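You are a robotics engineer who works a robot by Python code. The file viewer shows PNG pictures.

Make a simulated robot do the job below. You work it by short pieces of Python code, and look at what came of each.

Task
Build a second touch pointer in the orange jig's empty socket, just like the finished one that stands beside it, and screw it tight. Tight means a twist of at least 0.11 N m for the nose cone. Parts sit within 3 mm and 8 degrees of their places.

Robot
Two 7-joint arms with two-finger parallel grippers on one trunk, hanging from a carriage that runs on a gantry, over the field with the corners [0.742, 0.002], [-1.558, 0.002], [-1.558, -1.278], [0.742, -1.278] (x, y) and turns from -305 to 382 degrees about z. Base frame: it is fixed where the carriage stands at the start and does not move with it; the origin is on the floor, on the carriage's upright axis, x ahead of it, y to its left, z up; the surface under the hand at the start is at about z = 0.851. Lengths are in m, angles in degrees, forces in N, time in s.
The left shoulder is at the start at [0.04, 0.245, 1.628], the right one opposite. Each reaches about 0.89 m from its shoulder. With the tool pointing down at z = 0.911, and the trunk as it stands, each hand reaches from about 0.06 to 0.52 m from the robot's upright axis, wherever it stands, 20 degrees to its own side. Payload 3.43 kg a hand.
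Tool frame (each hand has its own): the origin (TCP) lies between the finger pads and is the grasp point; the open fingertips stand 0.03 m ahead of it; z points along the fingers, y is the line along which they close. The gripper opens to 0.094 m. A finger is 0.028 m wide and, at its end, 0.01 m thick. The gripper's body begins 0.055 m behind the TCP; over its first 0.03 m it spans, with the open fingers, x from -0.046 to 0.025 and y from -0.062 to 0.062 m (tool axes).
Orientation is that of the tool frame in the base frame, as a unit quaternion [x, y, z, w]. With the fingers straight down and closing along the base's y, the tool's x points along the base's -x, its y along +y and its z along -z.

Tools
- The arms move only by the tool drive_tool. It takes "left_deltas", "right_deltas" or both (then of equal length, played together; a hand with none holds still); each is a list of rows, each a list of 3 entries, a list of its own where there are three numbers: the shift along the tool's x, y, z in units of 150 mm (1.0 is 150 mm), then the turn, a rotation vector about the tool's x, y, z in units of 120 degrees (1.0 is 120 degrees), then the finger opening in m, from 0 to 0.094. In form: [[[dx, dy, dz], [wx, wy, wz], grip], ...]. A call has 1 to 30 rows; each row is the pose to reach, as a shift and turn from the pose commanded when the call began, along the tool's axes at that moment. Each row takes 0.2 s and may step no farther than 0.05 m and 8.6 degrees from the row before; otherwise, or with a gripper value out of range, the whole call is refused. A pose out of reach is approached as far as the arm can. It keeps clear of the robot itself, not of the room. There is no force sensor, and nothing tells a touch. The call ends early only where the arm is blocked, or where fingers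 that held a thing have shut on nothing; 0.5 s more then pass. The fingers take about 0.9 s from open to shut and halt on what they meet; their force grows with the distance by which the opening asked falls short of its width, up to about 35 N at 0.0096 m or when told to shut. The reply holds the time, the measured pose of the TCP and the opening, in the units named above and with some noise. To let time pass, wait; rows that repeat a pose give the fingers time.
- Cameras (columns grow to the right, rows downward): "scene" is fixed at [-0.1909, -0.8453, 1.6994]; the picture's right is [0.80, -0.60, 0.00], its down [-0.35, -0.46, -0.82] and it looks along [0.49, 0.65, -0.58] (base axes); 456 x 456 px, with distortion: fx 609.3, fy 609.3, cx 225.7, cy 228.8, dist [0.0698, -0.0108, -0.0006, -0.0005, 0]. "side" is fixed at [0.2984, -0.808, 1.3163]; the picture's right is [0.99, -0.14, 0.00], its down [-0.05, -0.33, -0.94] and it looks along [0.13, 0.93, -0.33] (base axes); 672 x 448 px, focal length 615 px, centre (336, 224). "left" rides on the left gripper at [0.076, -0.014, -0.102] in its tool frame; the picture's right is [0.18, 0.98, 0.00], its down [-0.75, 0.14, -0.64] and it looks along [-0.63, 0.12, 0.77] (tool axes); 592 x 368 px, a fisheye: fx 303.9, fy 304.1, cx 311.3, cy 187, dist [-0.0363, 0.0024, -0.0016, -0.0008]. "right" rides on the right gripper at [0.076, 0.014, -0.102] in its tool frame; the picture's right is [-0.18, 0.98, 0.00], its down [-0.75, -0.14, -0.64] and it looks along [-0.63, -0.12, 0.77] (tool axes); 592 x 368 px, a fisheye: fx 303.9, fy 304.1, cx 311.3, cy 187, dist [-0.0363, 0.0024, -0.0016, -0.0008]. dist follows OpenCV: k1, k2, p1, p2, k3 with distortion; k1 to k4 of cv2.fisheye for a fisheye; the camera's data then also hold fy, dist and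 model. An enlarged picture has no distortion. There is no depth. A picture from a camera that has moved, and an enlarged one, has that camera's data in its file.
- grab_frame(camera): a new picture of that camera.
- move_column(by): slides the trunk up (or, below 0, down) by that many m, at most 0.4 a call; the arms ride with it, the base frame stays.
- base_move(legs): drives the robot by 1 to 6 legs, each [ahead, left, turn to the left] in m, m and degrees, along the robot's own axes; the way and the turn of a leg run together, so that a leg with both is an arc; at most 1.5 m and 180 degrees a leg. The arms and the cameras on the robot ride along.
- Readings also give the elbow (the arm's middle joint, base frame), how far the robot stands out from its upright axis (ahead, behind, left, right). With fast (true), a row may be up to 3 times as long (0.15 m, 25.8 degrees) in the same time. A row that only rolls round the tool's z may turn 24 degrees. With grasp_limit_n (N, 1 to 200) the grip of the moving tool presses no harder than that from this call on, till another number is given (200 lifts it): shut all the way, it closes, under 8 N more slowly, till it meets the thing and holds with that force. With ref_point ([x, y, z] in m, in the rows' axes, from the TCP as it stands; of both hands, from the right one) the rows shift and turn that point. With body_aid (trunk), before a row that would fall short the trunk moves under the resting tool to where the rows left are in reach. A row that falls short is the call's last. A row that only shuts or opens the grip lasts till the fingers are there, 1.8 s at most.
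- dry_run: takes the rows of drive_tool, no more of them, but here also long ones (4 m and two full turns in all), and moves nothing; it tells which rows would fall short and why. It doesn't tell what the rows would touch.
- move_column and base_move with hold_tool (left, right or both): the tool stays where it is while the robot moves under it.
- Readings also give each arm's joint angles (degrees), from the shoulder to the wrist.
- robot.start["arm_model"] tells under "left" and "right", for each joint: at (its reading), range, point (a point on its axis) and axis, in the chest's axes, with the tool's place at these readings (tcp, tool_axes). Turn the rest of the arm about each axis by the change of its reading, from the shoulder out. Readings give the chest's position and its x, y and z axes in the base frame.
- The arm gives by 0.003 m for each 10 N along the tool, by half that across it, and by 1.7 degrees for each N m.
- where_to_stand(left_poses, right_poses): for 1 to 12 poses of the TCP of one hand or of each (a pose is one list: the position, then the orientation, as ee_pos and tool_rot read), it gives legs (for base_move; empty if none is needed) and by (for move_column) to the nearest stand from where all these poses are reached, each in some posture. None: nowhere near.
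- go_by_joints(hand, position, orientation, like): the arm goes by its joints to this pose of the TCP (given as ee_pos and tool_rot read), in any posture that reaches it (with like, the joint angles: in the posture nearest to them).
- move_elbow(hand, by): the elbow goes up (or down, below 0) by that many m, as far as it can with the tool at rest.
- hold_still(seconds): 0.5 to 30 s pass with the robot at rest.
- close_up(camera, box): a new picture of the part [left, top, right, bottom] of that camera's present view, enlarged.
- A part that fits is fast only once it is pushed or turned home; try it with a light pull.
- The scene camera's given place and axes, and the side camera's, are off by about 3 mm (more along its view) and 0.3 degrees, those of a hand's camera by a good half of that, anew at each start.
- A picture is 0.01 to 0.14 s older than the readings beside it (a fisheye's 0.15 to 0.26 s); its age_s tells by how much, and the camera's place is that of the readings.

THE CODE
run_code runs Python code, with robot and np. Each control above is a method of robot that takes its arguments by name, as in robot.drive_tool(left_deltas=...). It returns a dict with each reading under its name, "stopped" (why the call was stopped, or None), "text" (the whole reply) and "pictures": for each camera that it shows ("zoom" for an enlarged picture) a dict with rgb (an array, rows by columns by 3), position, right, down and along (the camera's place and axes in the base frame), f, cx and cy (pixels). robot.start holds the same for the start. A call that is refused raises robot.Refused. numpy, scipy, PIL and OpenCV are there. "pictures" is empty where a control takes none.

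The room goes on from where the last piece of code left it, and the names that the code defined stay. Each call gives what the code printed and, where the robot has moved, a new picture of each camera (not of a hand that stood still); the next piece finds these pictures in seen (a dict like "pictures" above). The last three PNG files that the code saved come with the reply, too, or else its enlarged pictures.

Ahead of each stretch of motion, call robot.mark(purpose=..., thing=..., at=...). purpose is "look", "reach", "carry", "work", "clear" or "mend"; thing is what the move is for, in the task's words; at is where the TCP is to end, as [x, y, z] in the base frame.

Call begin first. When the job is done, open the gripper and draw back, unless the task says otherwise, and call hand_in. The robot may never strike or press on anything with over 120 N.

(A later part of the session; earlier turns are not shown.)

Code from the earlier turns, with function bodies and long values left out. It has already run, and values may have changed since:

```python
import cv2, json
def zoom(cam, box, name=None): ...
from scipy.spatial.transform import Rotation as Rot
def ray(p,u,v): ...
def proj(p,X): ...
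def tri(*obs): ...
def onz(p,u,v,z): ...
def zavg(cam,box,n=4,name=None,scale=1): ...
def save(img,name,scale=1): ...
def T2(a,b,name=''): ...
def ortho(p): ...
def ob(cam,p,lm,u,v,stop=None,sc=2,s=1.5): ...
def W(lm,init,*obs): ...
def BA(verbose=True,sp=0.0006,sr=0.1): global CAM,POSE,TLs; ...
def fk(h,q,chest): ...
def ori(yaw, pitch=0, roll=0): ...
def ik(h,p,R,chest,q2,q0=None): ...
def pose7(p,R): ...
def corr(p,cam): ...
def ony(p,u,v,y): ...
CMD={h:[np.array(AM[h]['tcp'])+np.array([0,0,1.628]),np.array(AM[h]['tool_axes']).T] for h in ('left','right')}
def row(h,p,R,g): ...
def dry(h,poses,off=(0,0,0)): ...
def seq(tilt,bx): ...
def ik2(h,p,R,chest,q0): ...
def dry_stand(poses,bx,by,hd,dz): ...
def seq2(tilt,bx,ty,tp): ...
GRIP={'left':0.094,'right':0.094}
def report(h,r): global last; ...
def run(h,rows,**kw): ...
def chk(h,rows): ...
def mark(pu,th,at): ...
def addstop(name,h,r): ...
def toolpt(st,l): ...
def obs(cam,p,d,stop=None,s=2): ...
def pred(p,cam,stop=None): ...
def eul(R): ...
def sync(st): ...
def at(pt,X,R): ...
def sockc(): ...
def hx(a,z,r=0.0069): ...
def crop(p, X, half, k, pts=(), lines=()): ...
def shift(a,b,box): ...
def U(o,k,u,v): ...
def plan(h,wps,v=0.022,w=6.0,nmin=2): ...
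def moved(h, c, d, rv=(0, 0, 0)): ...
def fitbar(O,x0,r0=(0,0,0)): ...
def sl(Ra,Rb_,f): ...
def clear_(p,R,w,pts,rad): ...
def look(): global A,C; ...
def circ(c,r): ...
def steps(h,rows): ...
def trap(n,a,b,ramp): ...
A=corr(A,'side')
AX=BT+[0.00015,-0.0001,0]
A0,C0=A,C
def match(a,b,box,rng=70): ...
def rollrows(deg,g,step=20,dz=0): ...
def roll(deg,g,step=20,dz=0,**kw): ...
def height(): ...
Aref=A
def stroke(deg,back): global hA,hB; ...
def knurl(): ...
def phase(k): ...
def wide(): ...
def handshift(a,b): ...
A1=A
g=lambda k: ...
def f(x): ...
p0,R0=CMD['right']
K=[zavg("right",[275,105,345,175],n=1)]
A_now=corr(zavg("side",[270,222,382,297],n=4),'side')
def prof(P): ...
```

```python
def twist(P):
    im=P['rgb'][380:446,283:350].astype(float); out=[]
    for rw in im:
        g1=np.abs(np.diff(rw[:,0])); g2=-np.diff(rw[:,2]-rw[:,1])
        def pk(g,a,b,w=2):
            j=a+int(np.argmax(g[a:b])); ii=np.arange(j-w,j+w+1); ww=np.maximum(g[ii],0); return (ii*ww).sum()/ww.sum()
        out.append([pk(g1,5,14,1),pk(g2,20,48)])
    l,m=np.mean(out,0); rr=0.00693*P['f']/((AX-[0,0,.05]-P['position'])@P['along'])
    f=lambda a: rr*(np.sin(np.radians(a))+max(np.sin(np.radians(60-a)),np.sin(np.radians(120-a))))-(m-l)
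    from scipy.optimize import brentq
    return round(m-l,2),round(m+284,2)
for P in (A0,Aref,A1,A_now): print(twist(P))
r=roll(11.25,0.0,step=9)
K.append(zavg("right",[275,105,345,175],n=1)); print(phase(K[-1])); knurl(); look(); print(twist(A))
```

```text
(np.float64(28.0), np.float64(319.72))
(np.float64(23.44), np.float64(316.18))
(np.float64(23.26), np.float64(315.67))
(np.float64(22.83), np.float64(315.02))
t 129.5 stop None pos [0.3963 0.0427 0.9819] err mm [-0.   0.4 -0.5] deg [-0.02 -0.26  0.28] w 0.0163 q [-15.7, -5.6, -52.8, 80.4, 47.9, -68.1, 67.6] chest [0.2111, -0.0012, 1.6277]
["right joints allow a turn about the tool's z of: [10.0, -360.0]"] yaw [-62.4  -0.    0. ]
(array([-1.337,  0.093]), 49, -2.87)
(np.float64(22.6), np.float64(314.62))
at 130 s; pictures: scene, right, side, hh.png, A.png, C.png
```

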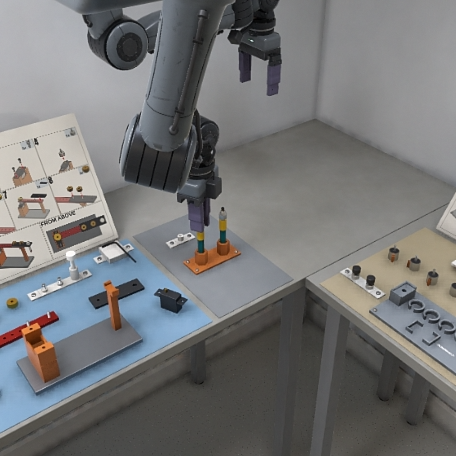

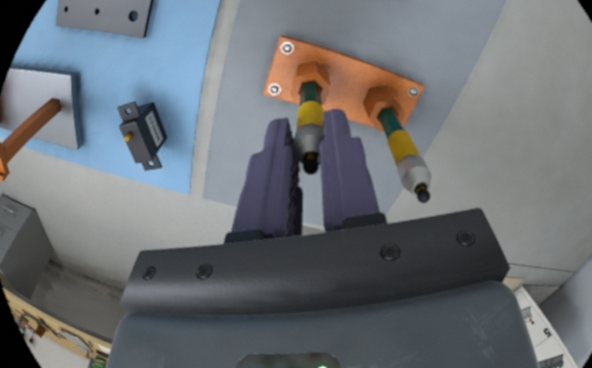

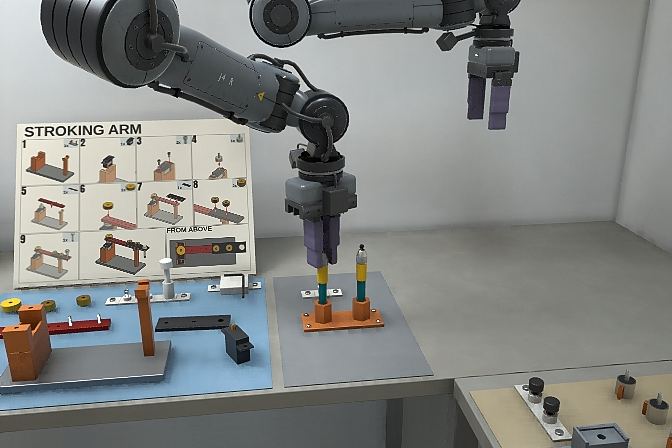

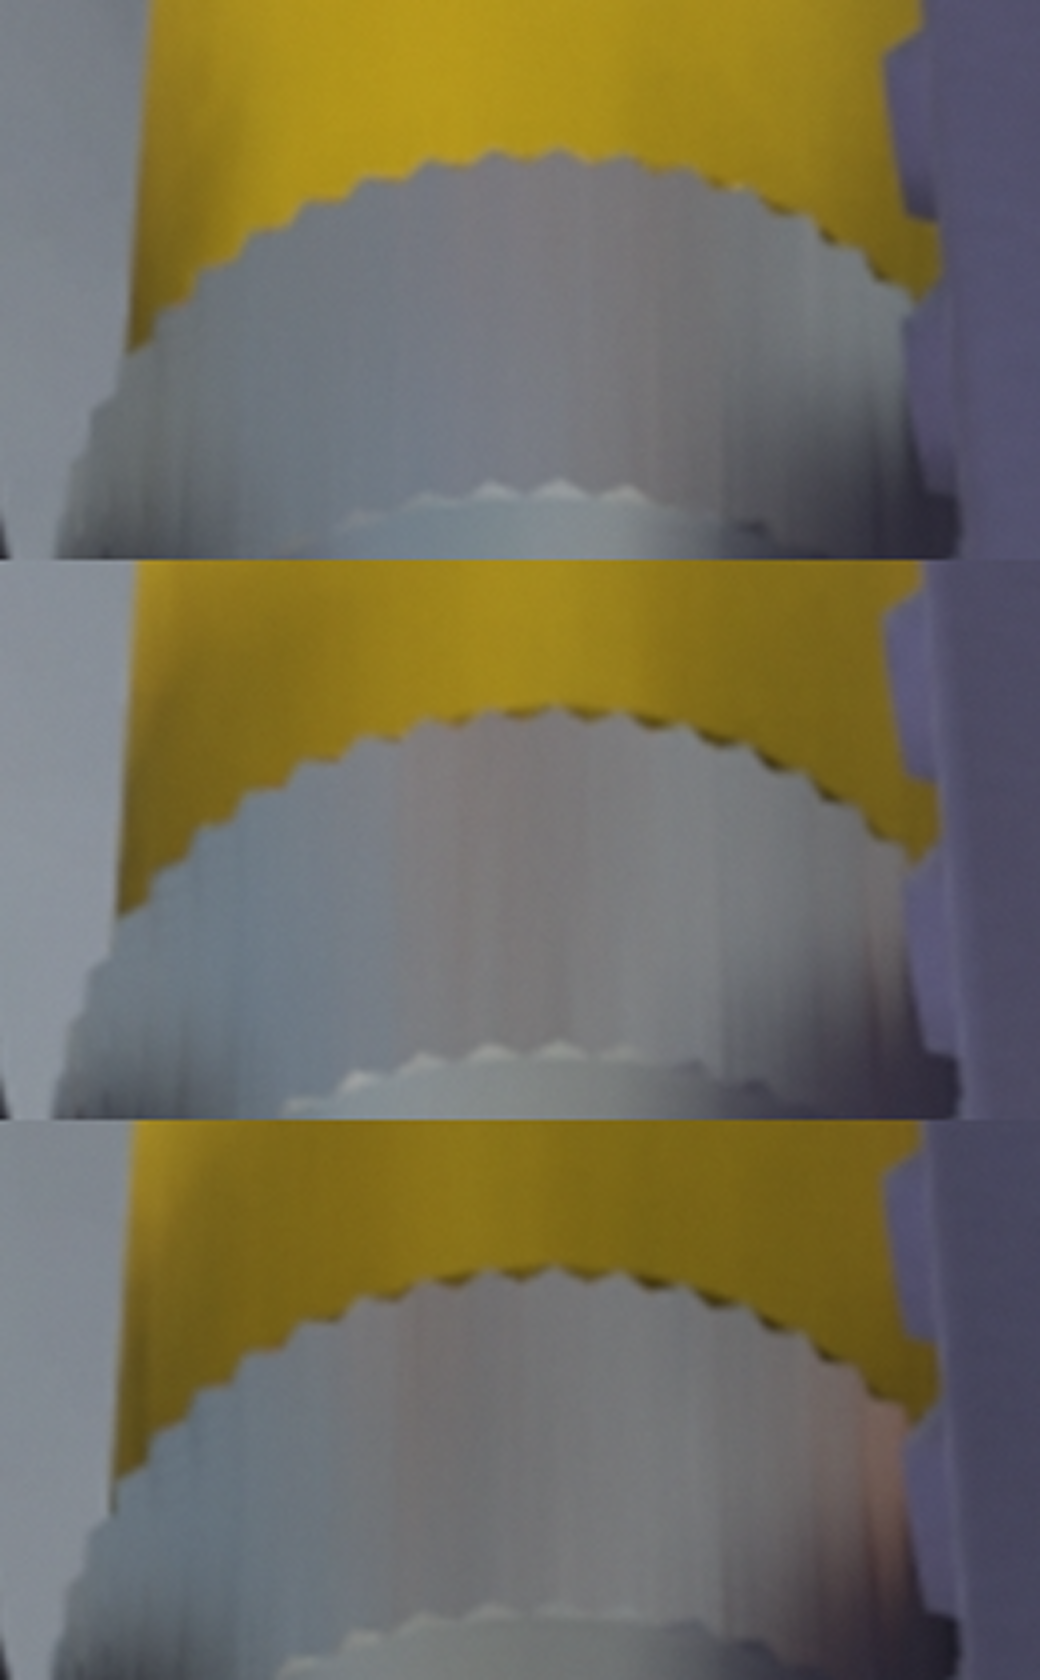

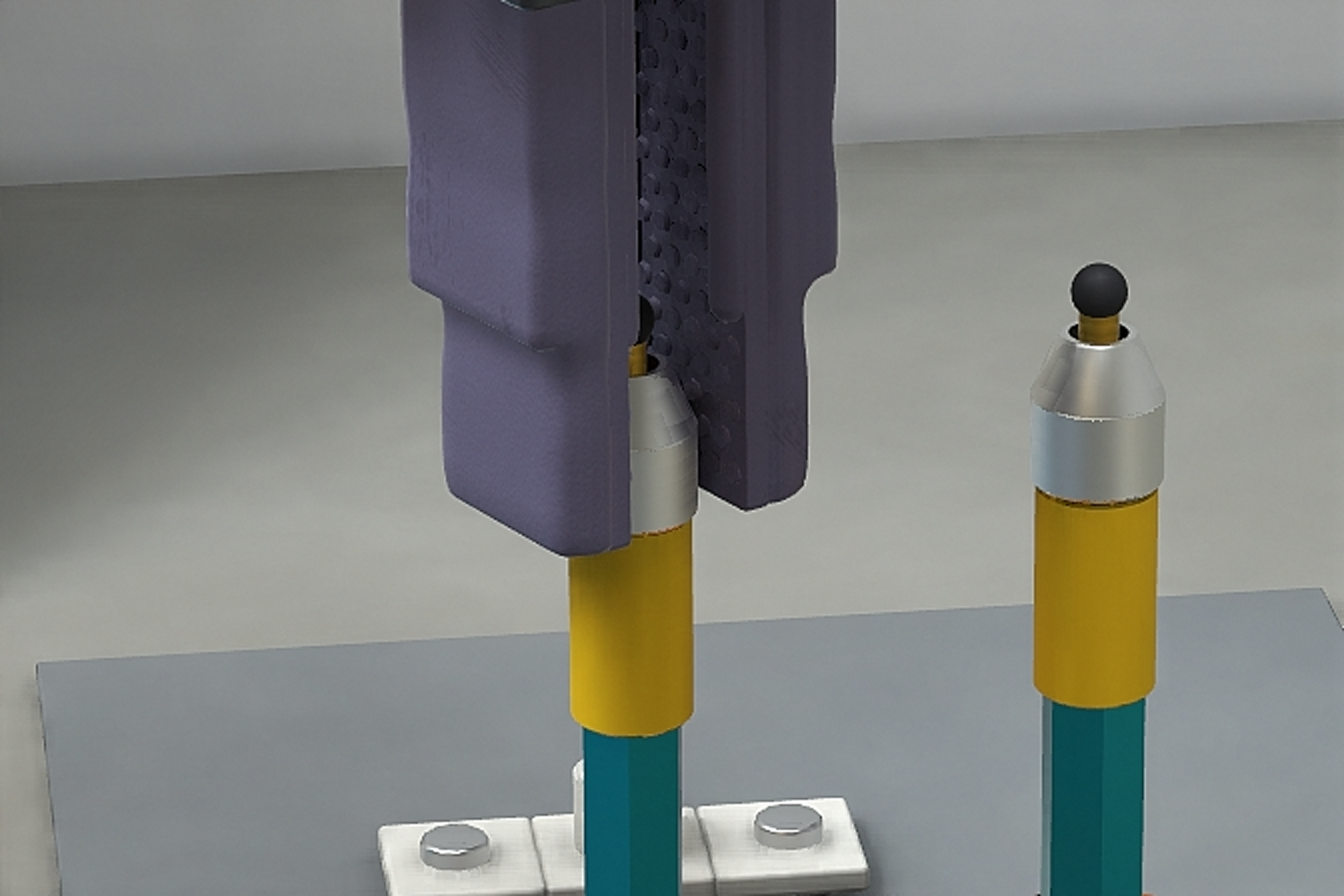

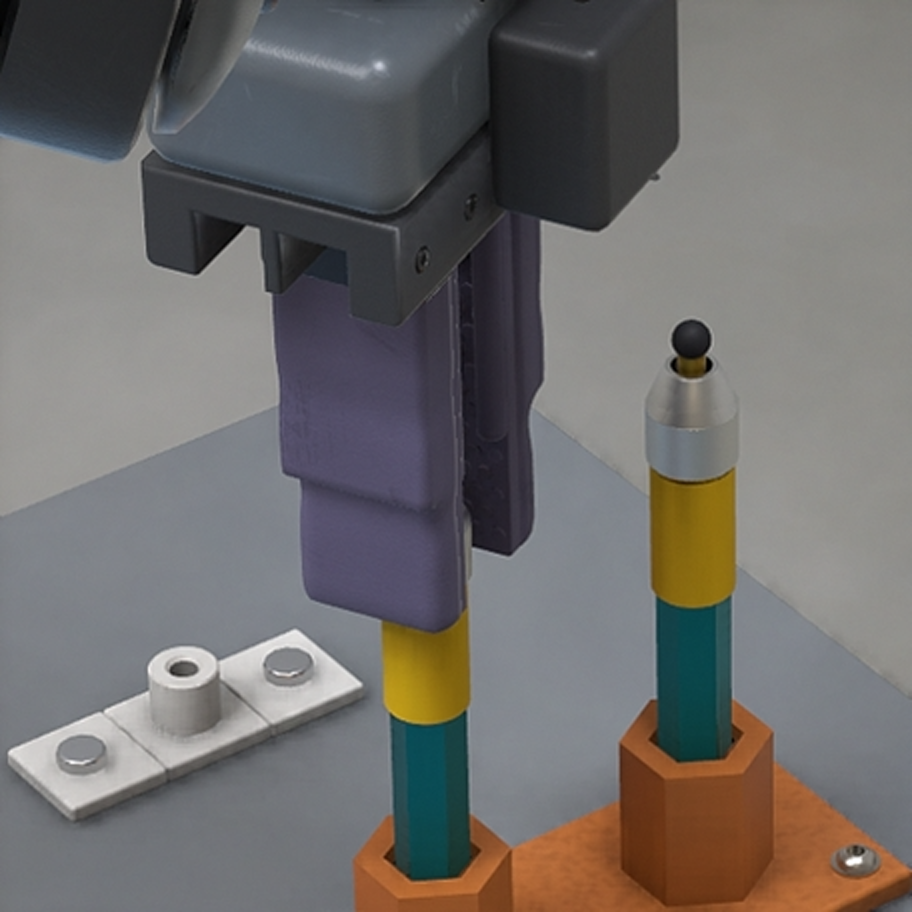

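```python
print(CMD['right'][0], eul(CMD['right'][1]), GRIP)
look(); print(twist(A))
```

```text
[0.3963 0.0423 0.9824] [-62.3838  -0.       0.    ] {'left': 0.094, 'right': 0.0}
(np.float64(22.6), np.float64(314.62))
at 130 s; pictures: A.png, C.png
```

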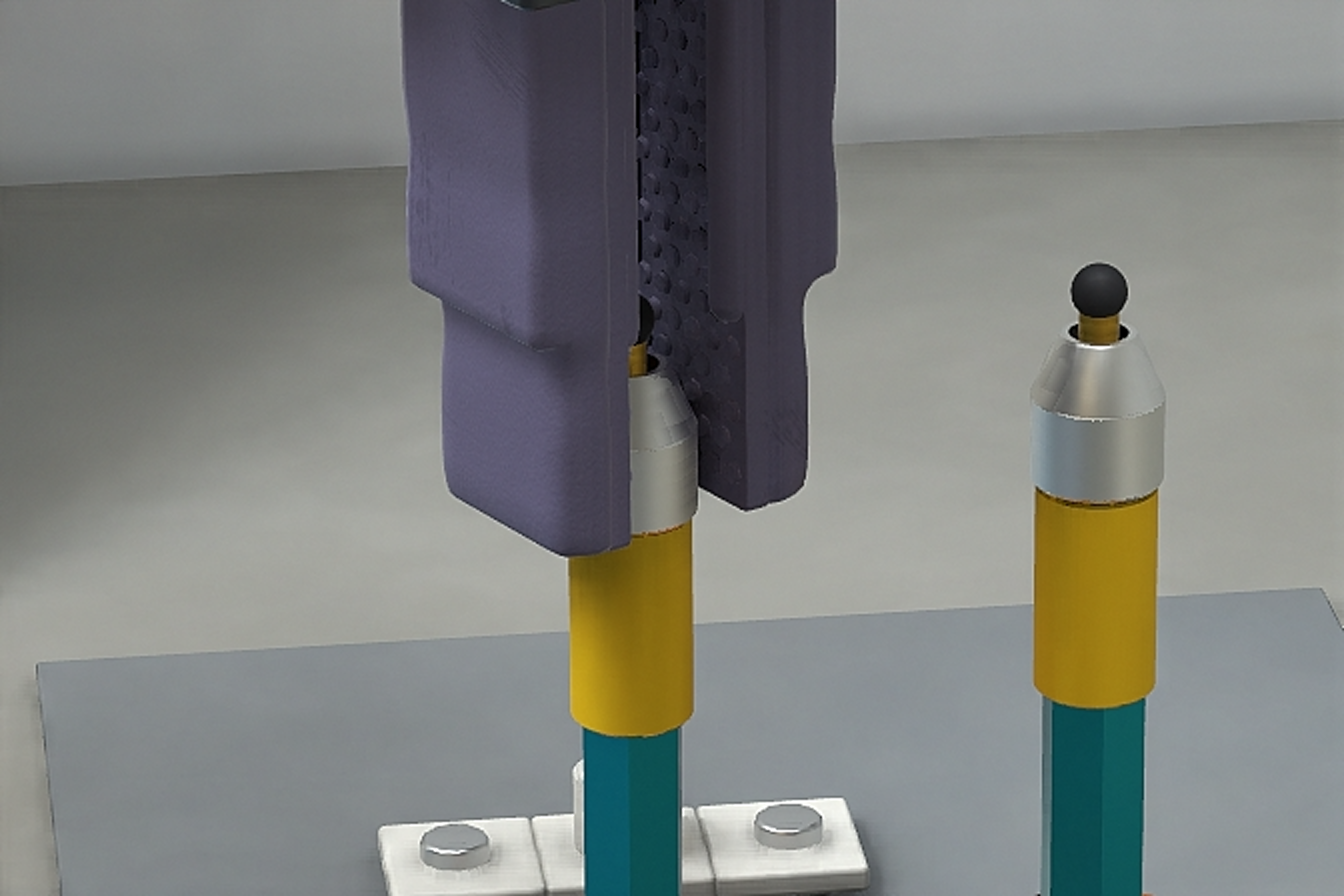

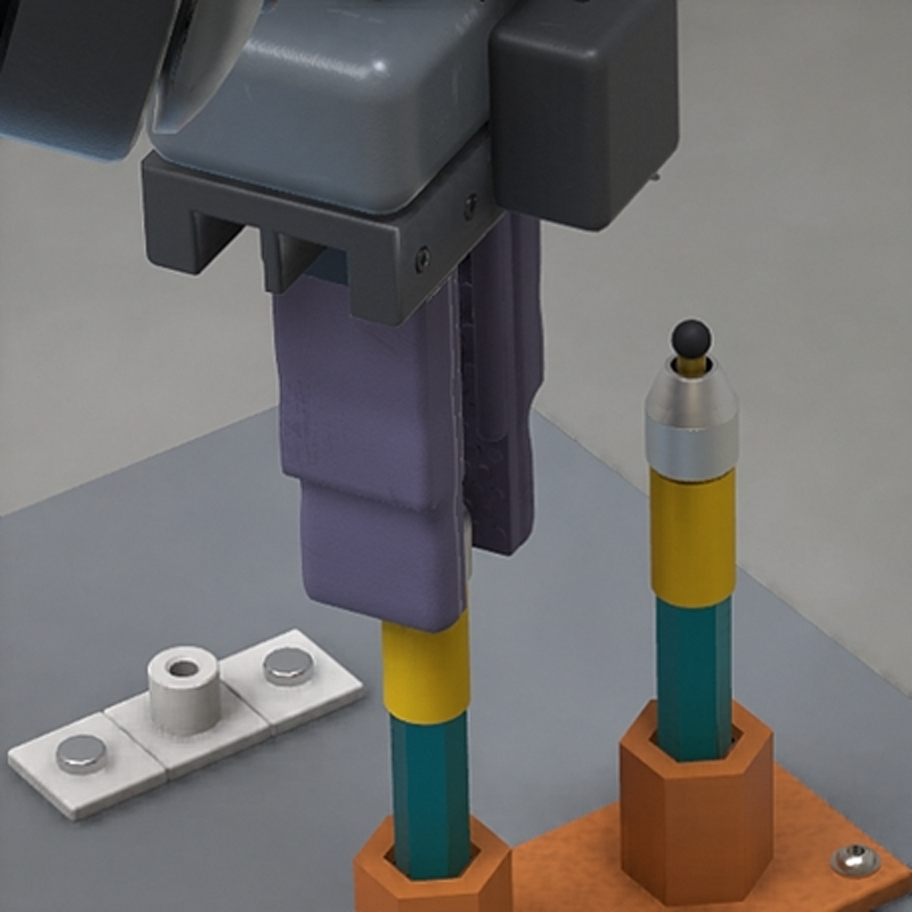

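```python
p0,R0=CMD['right']
mark('work','screw the nose cone tight',p0)
run('right',[(p0,R0,0.028)])
roll(-142,0.028,step=22,dz=-0.0002)
p0,R0=CMD['right']
run('right',[(p0,R0,0.0)])
K.append(zavg("right",[275,105,345,175],n=1)); print(phase(K[-1])); look(); print(twist(A),height())
roll(18.75,0.0,step=9)
K.append(zavg("right",[275,105,345,175],n=1)); print(phase(K[-1])); look(); print(twist(A),height()); knurl()
```

```text
t 130.5 stop None pos [0.3953 0.041  0.9827] err mm [-1.  -1.3  0.3] deg [-0.06 -0.1   0.28] w 0.0279 q [-15.7, -5.6, -52.7, 80.3, 47.9, -68.0, 67.6] chest [0.2111, -0.0013, 1.6277]
t 133.0 stop None pos [0.3955 0.0415 0.9829] err mm [-0.8 -0.8  0.3] deg [-0.29 -0.54  0.24] w 0.0279 q [0.3, 9.2, -65.8, 84.6, -13.9, -75.9, -0.3] chest [0.211, -0.0013, 1.6277]
["right joints allow a turn about the tool's z of: [150.0, -280.0]"] yaw [79.6 -0.   0. ]
t 134.9 stop None pos [0.3958 0.041  0.9827] err mm [-0.5 -1.3  0.1] deg [-0.03 -0.32 -0.17] w 0.0163 q [-0.1, 9.1, -65.0, 84.6, -14.2, -75.8, -0.4] chest [0.2111, -0.0013, 1.6277]
(array([-1.19 ,  0.085]), 49, 0.82)
(np.float64(23.36), np.float64(316.0)) (np.float64(-0.3), (15.0, 13.875, 0.86, 0.93))
t 136.5 stop None pos [0.3957 0.0411 0.9827] err mm [-0.6 -1.2  0.1] deg [-0.14 -0.21  0.47] w 0.0159 q [-2.4, 8.4, -63.9, 84.8, -5.5, -76.3, 8.3] chest [0.2111, -0.0013, 1.6277]
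["right joints allow a turn about the tool's z of: [130.0, -300.0]"] yaw [60.9 -0.   0. ]
(array([-1.189,  0.066]), 49, 1.58)
(np.float64(22.8), np.float64(314.8)) (np.float64(-0.3), (15.0, 13.875, 0.89, 0.91))
at 137 s; pictures: scene, right, side, A.png, C.png, hh.png
```

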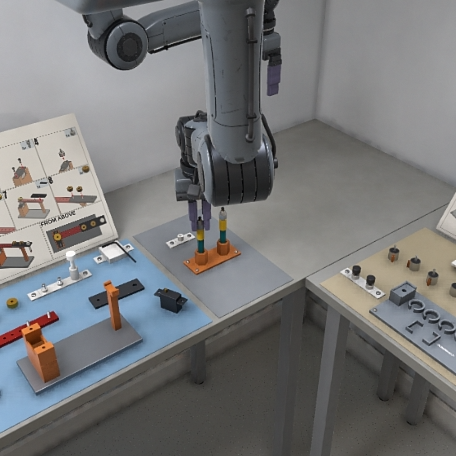

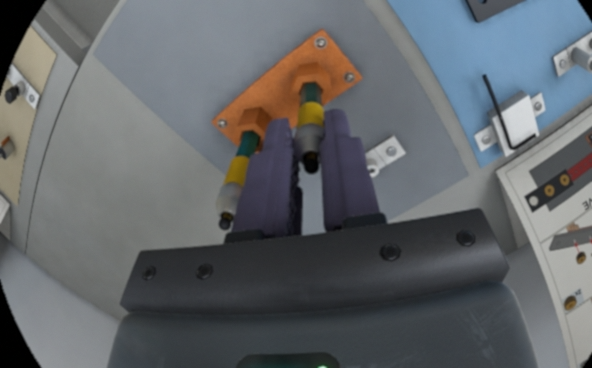

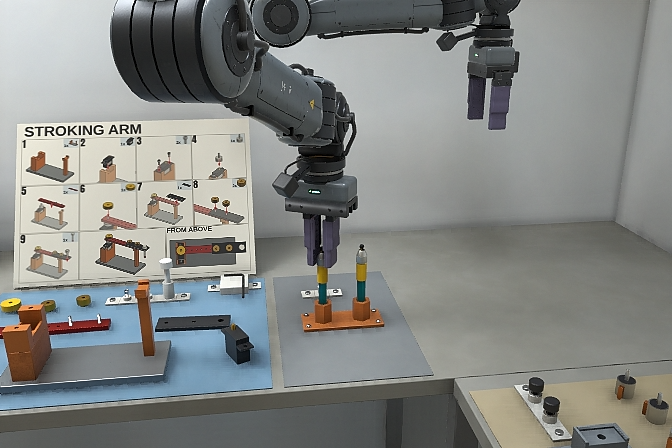

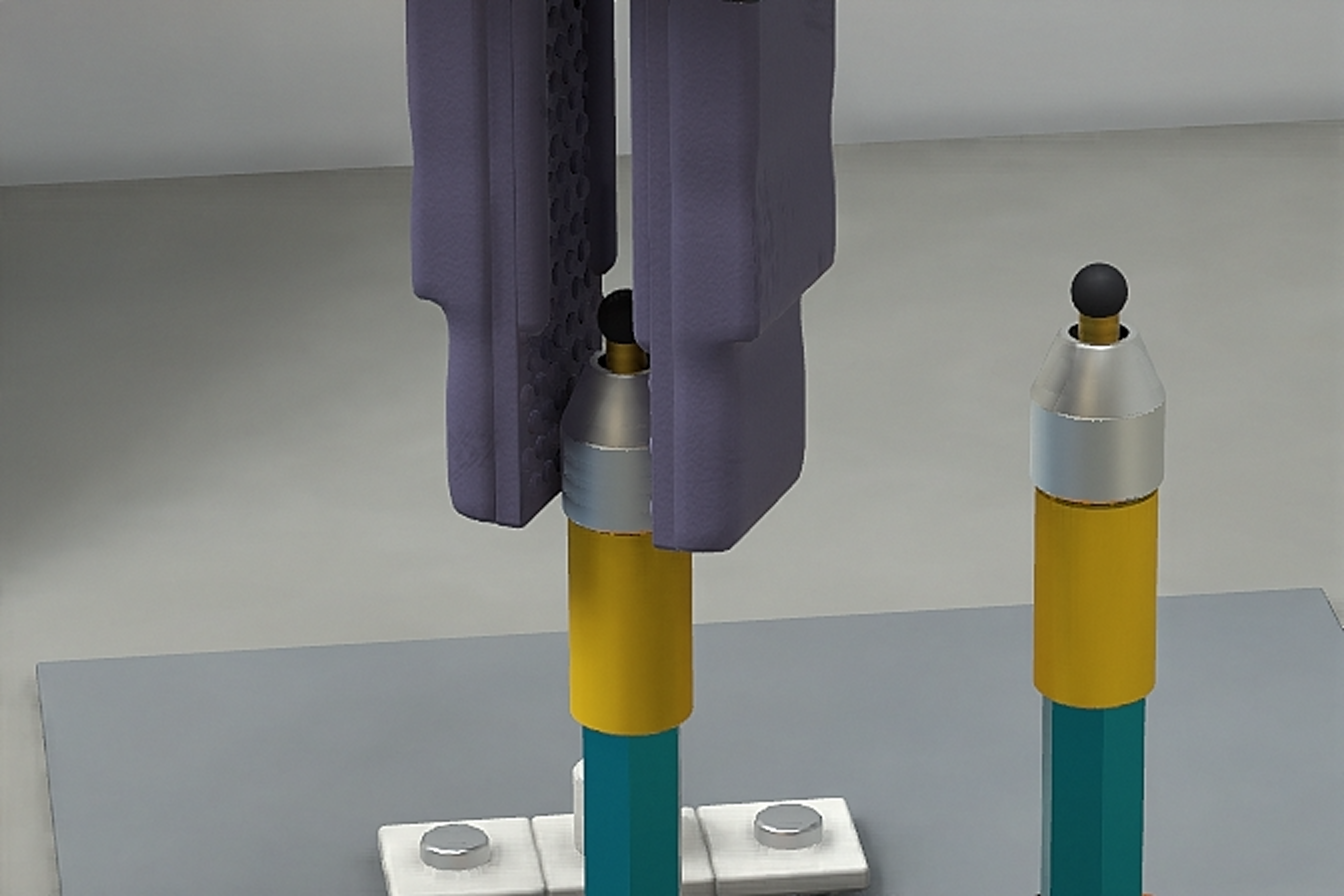

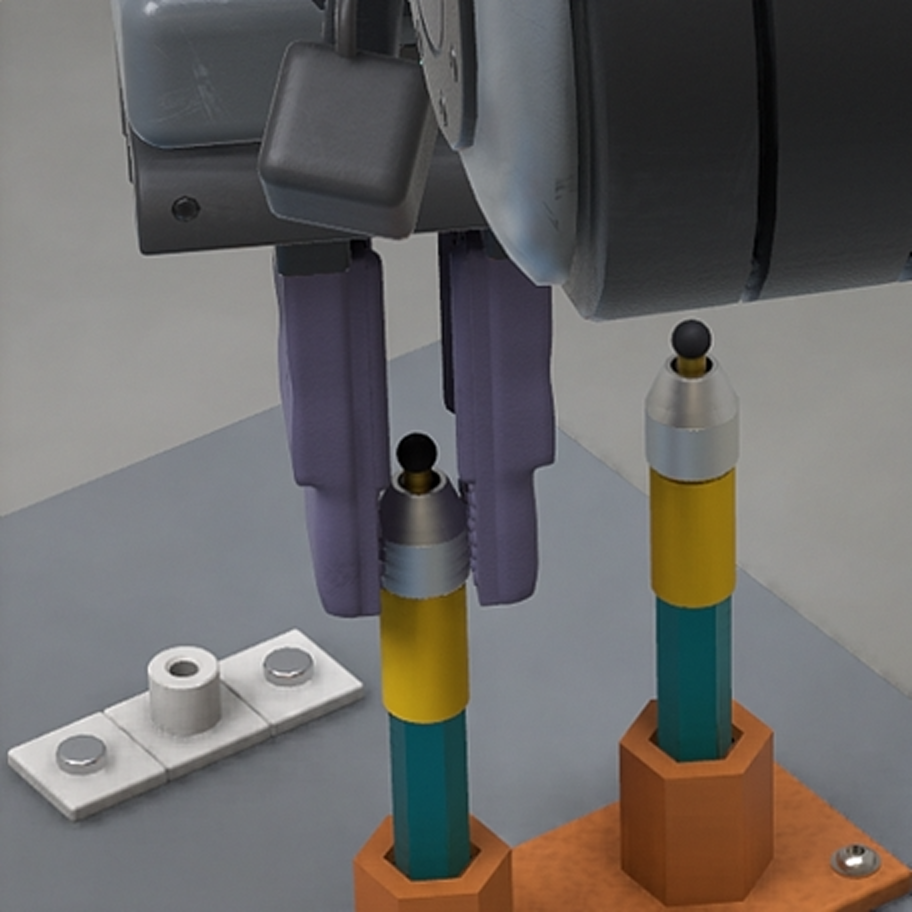

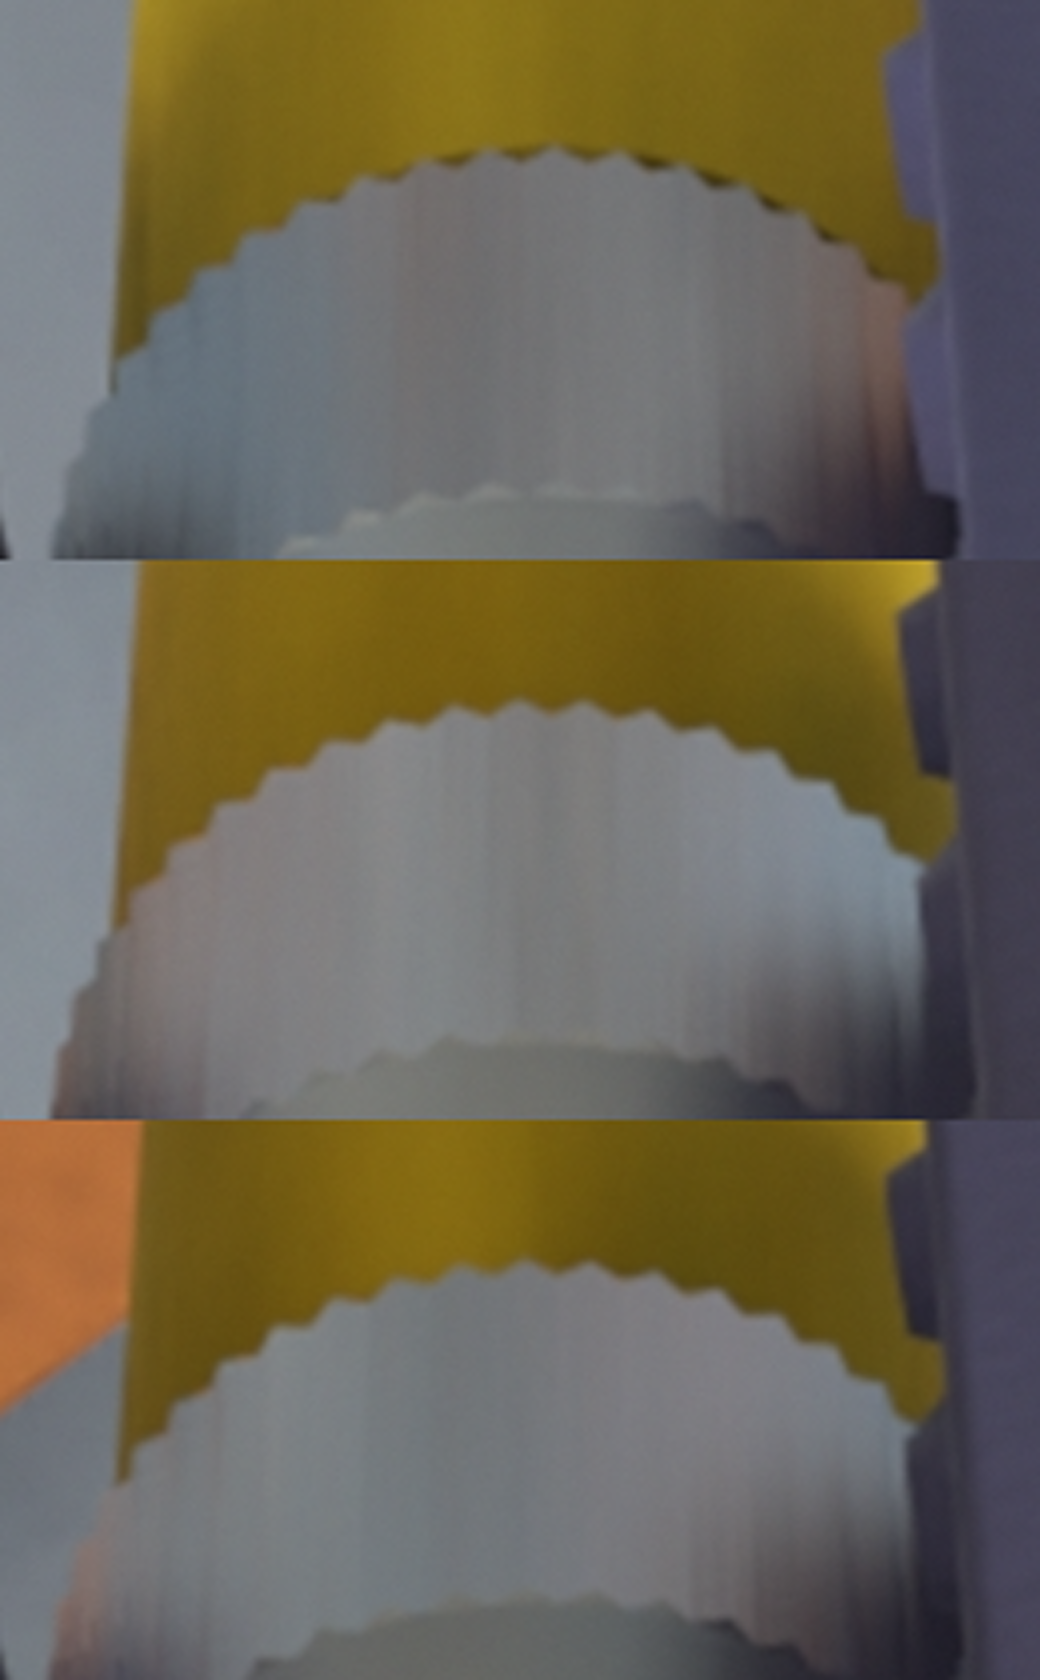

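```python
roll(11.25,0.0,step=6)
K.append(zavg("right",[275,105,345,175],n=1)); print(phase(K[-1])); look(); print(twist(A),height()); knurl()
```

```text
t 137.8 stop None pos [0.3957 0.041  0.9827] err mm [-0.6 -1.3  0.1] deg [ 0.04 -0.36  0.44] w 0.0159 q [-3.7, 8.0, -63.5, 85.1, -0.1, -76.0, 13.7] chest [0.211, -0.0013, 1.6278]
["right joints allow a turn about the tool's z of: [120.0, -310.0]"] yaw [49.6 -0.   0. ]
(array([-1.183,  0.081]), 49, -1.49)
(np.float64(22.22), np.float64(314.17)) (np.float64(-0.24), (14.75, 13.875, 0.74, 0.92))
at 138 s; pictures: scene, right, side, A.png, C.png, hh.png
```

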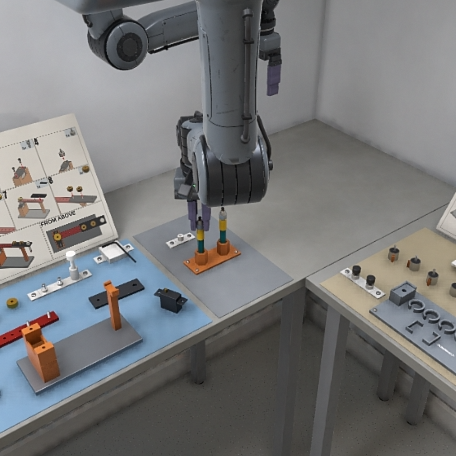

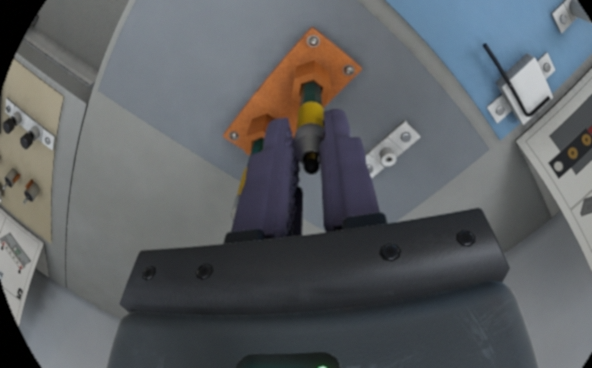

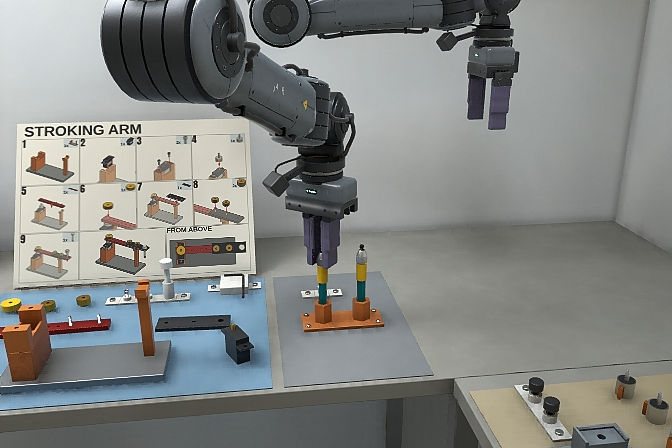

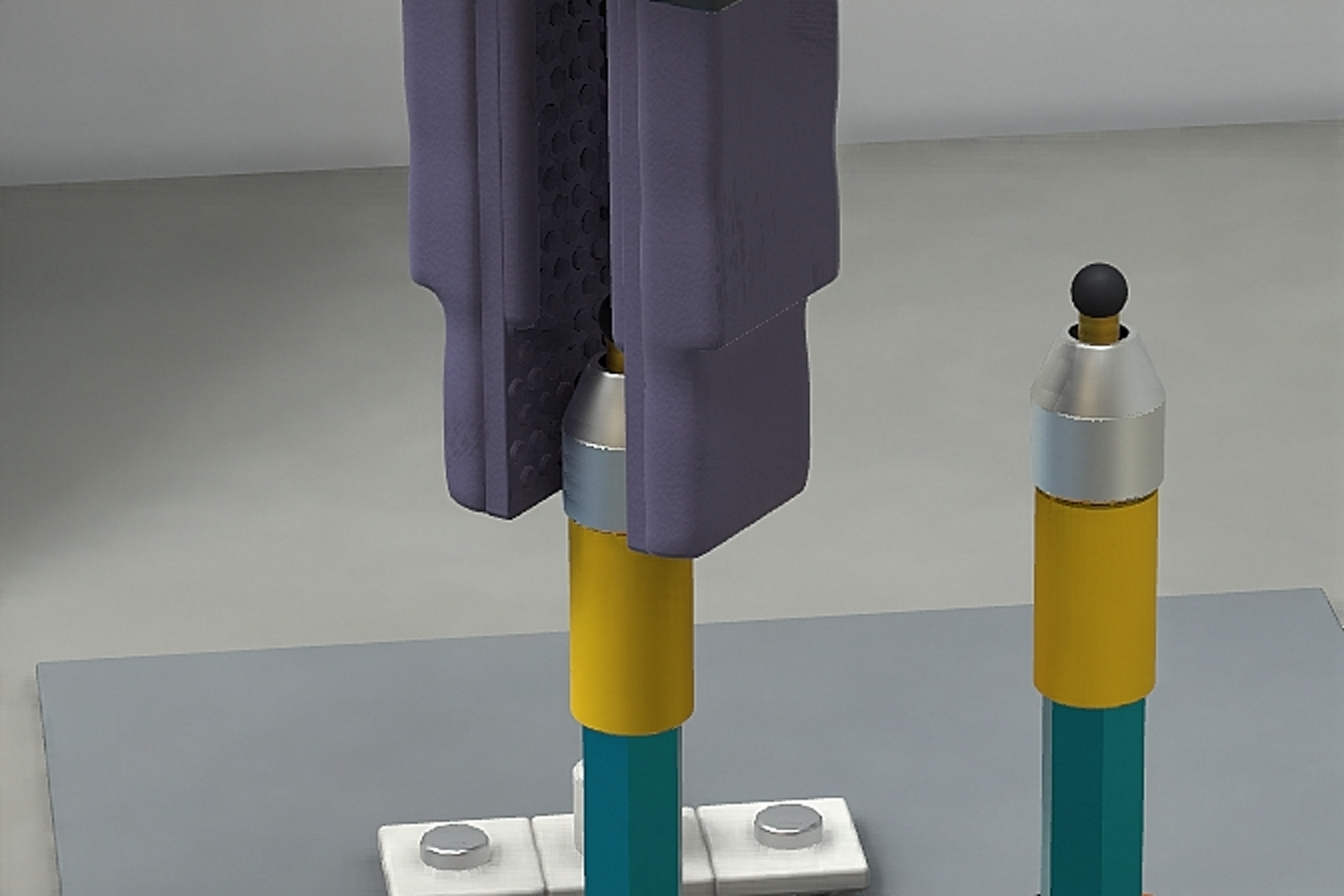

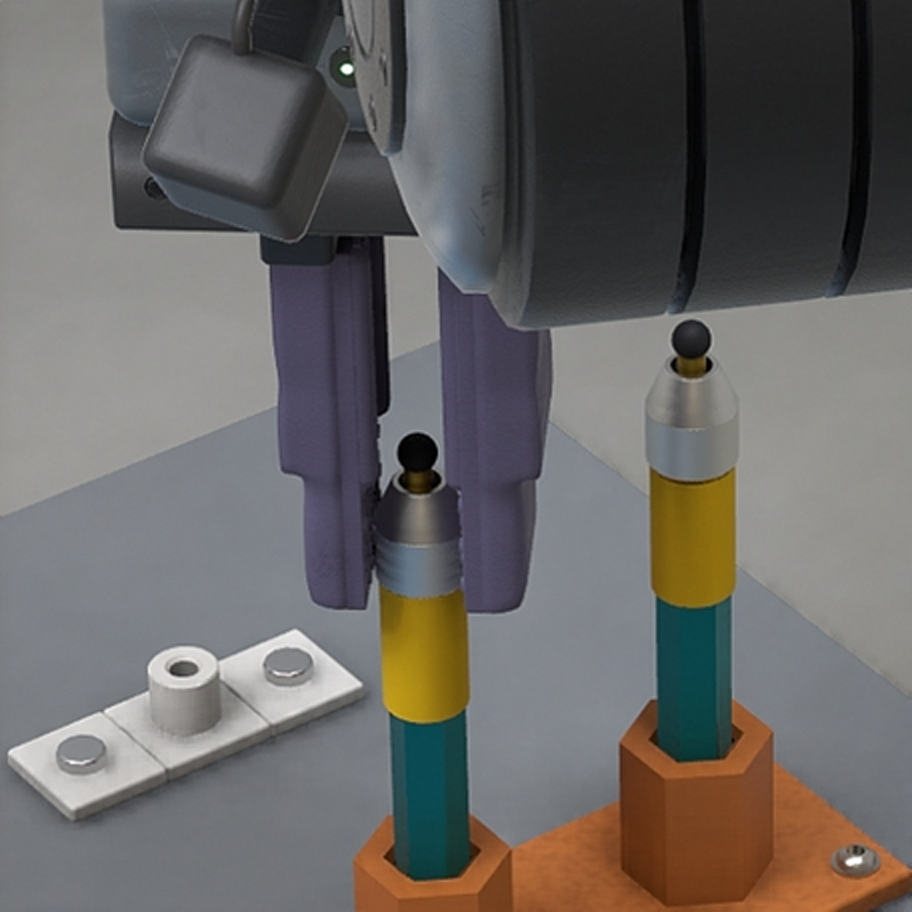

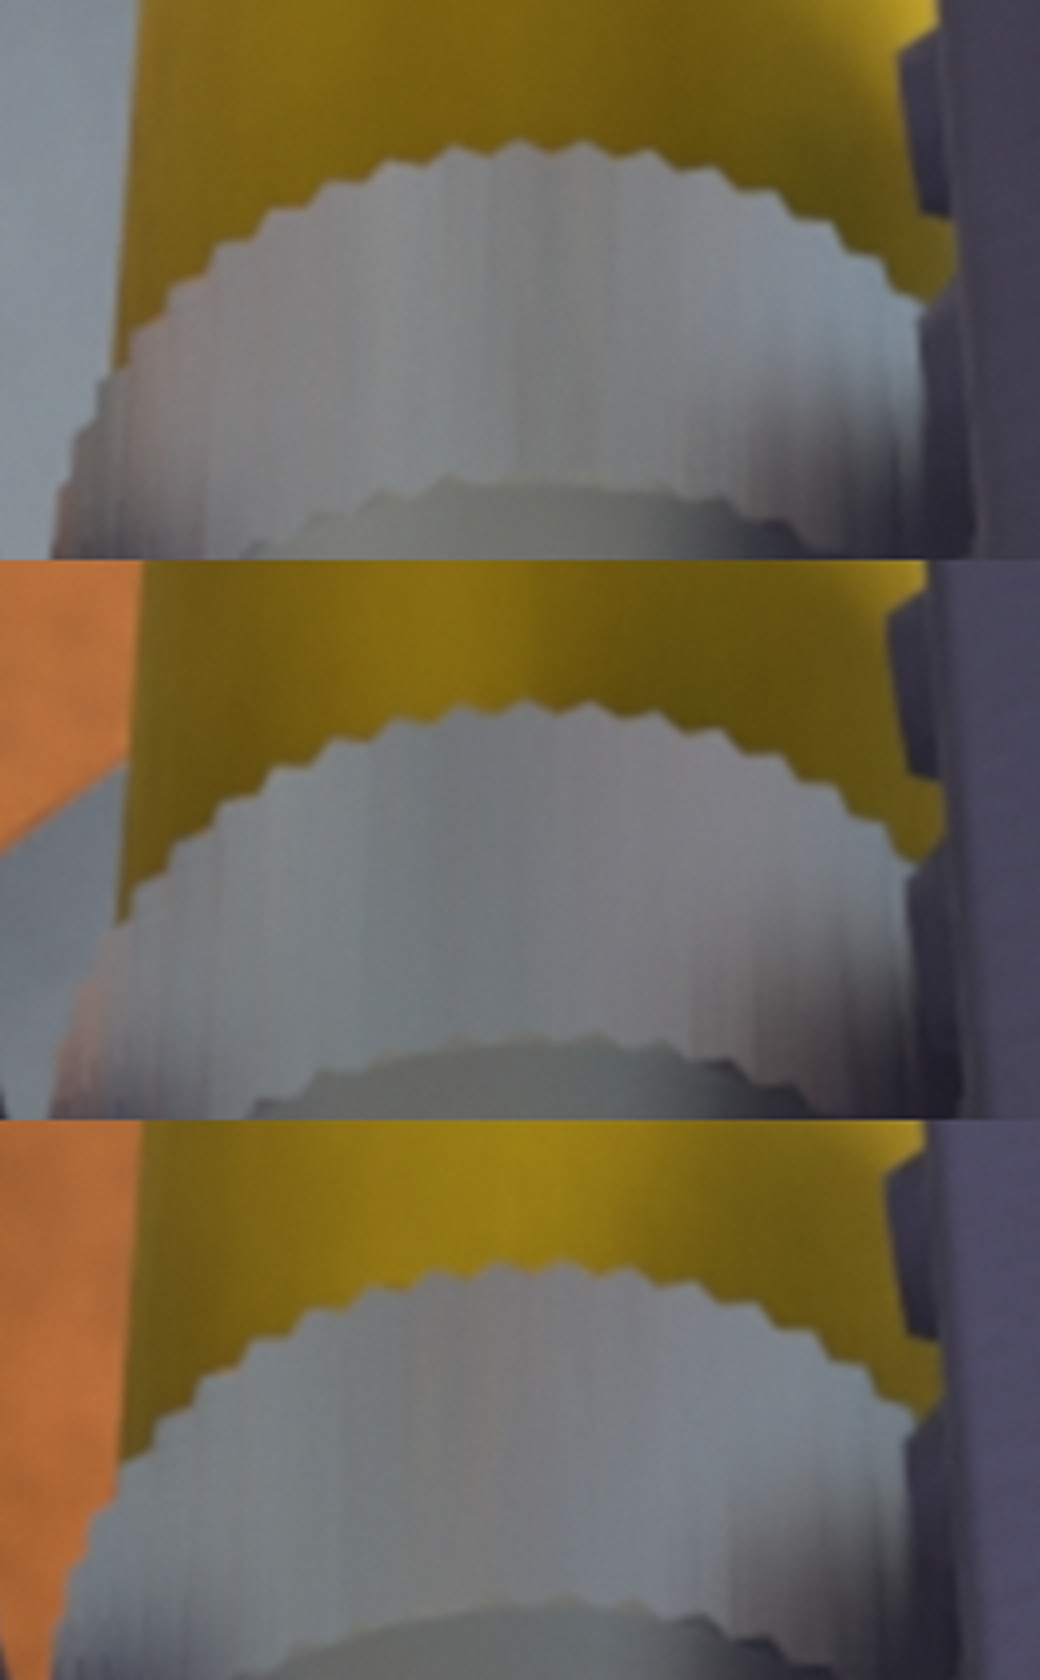

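```python
W0=wide()
def yawerr(n=30):
    E=[];Q=[]
    for _ in range(n):
        p=robot.grab_frame(camera='right')['pictures']['right']
        Rc=np.c_[p['right'],p['down'],p['along']]; Rt=Rc@CAM['right'][1].T
        E.append(np.degrees(Rot.from_matrix(Rt@CMD['right'][1].T).as_rotvec()))
    E=np.array(E); return E.mean(0).round(3),E.std(0).round(3)
print(yawerr(10))
K.append(zavg("right",[275,105,345,175],n=1)); print(phase(K[-1])); look(); print(twist(A))
```

```text
(array([ 0.035, -0.489,  0.45 ]), array([0., 0., 0.]))
(array([-1.184,  0.081]), 49, -1.48)
(np.float64(22.22), np.float64(314.17))
at 138 s; pictures: A.png, C.png
```

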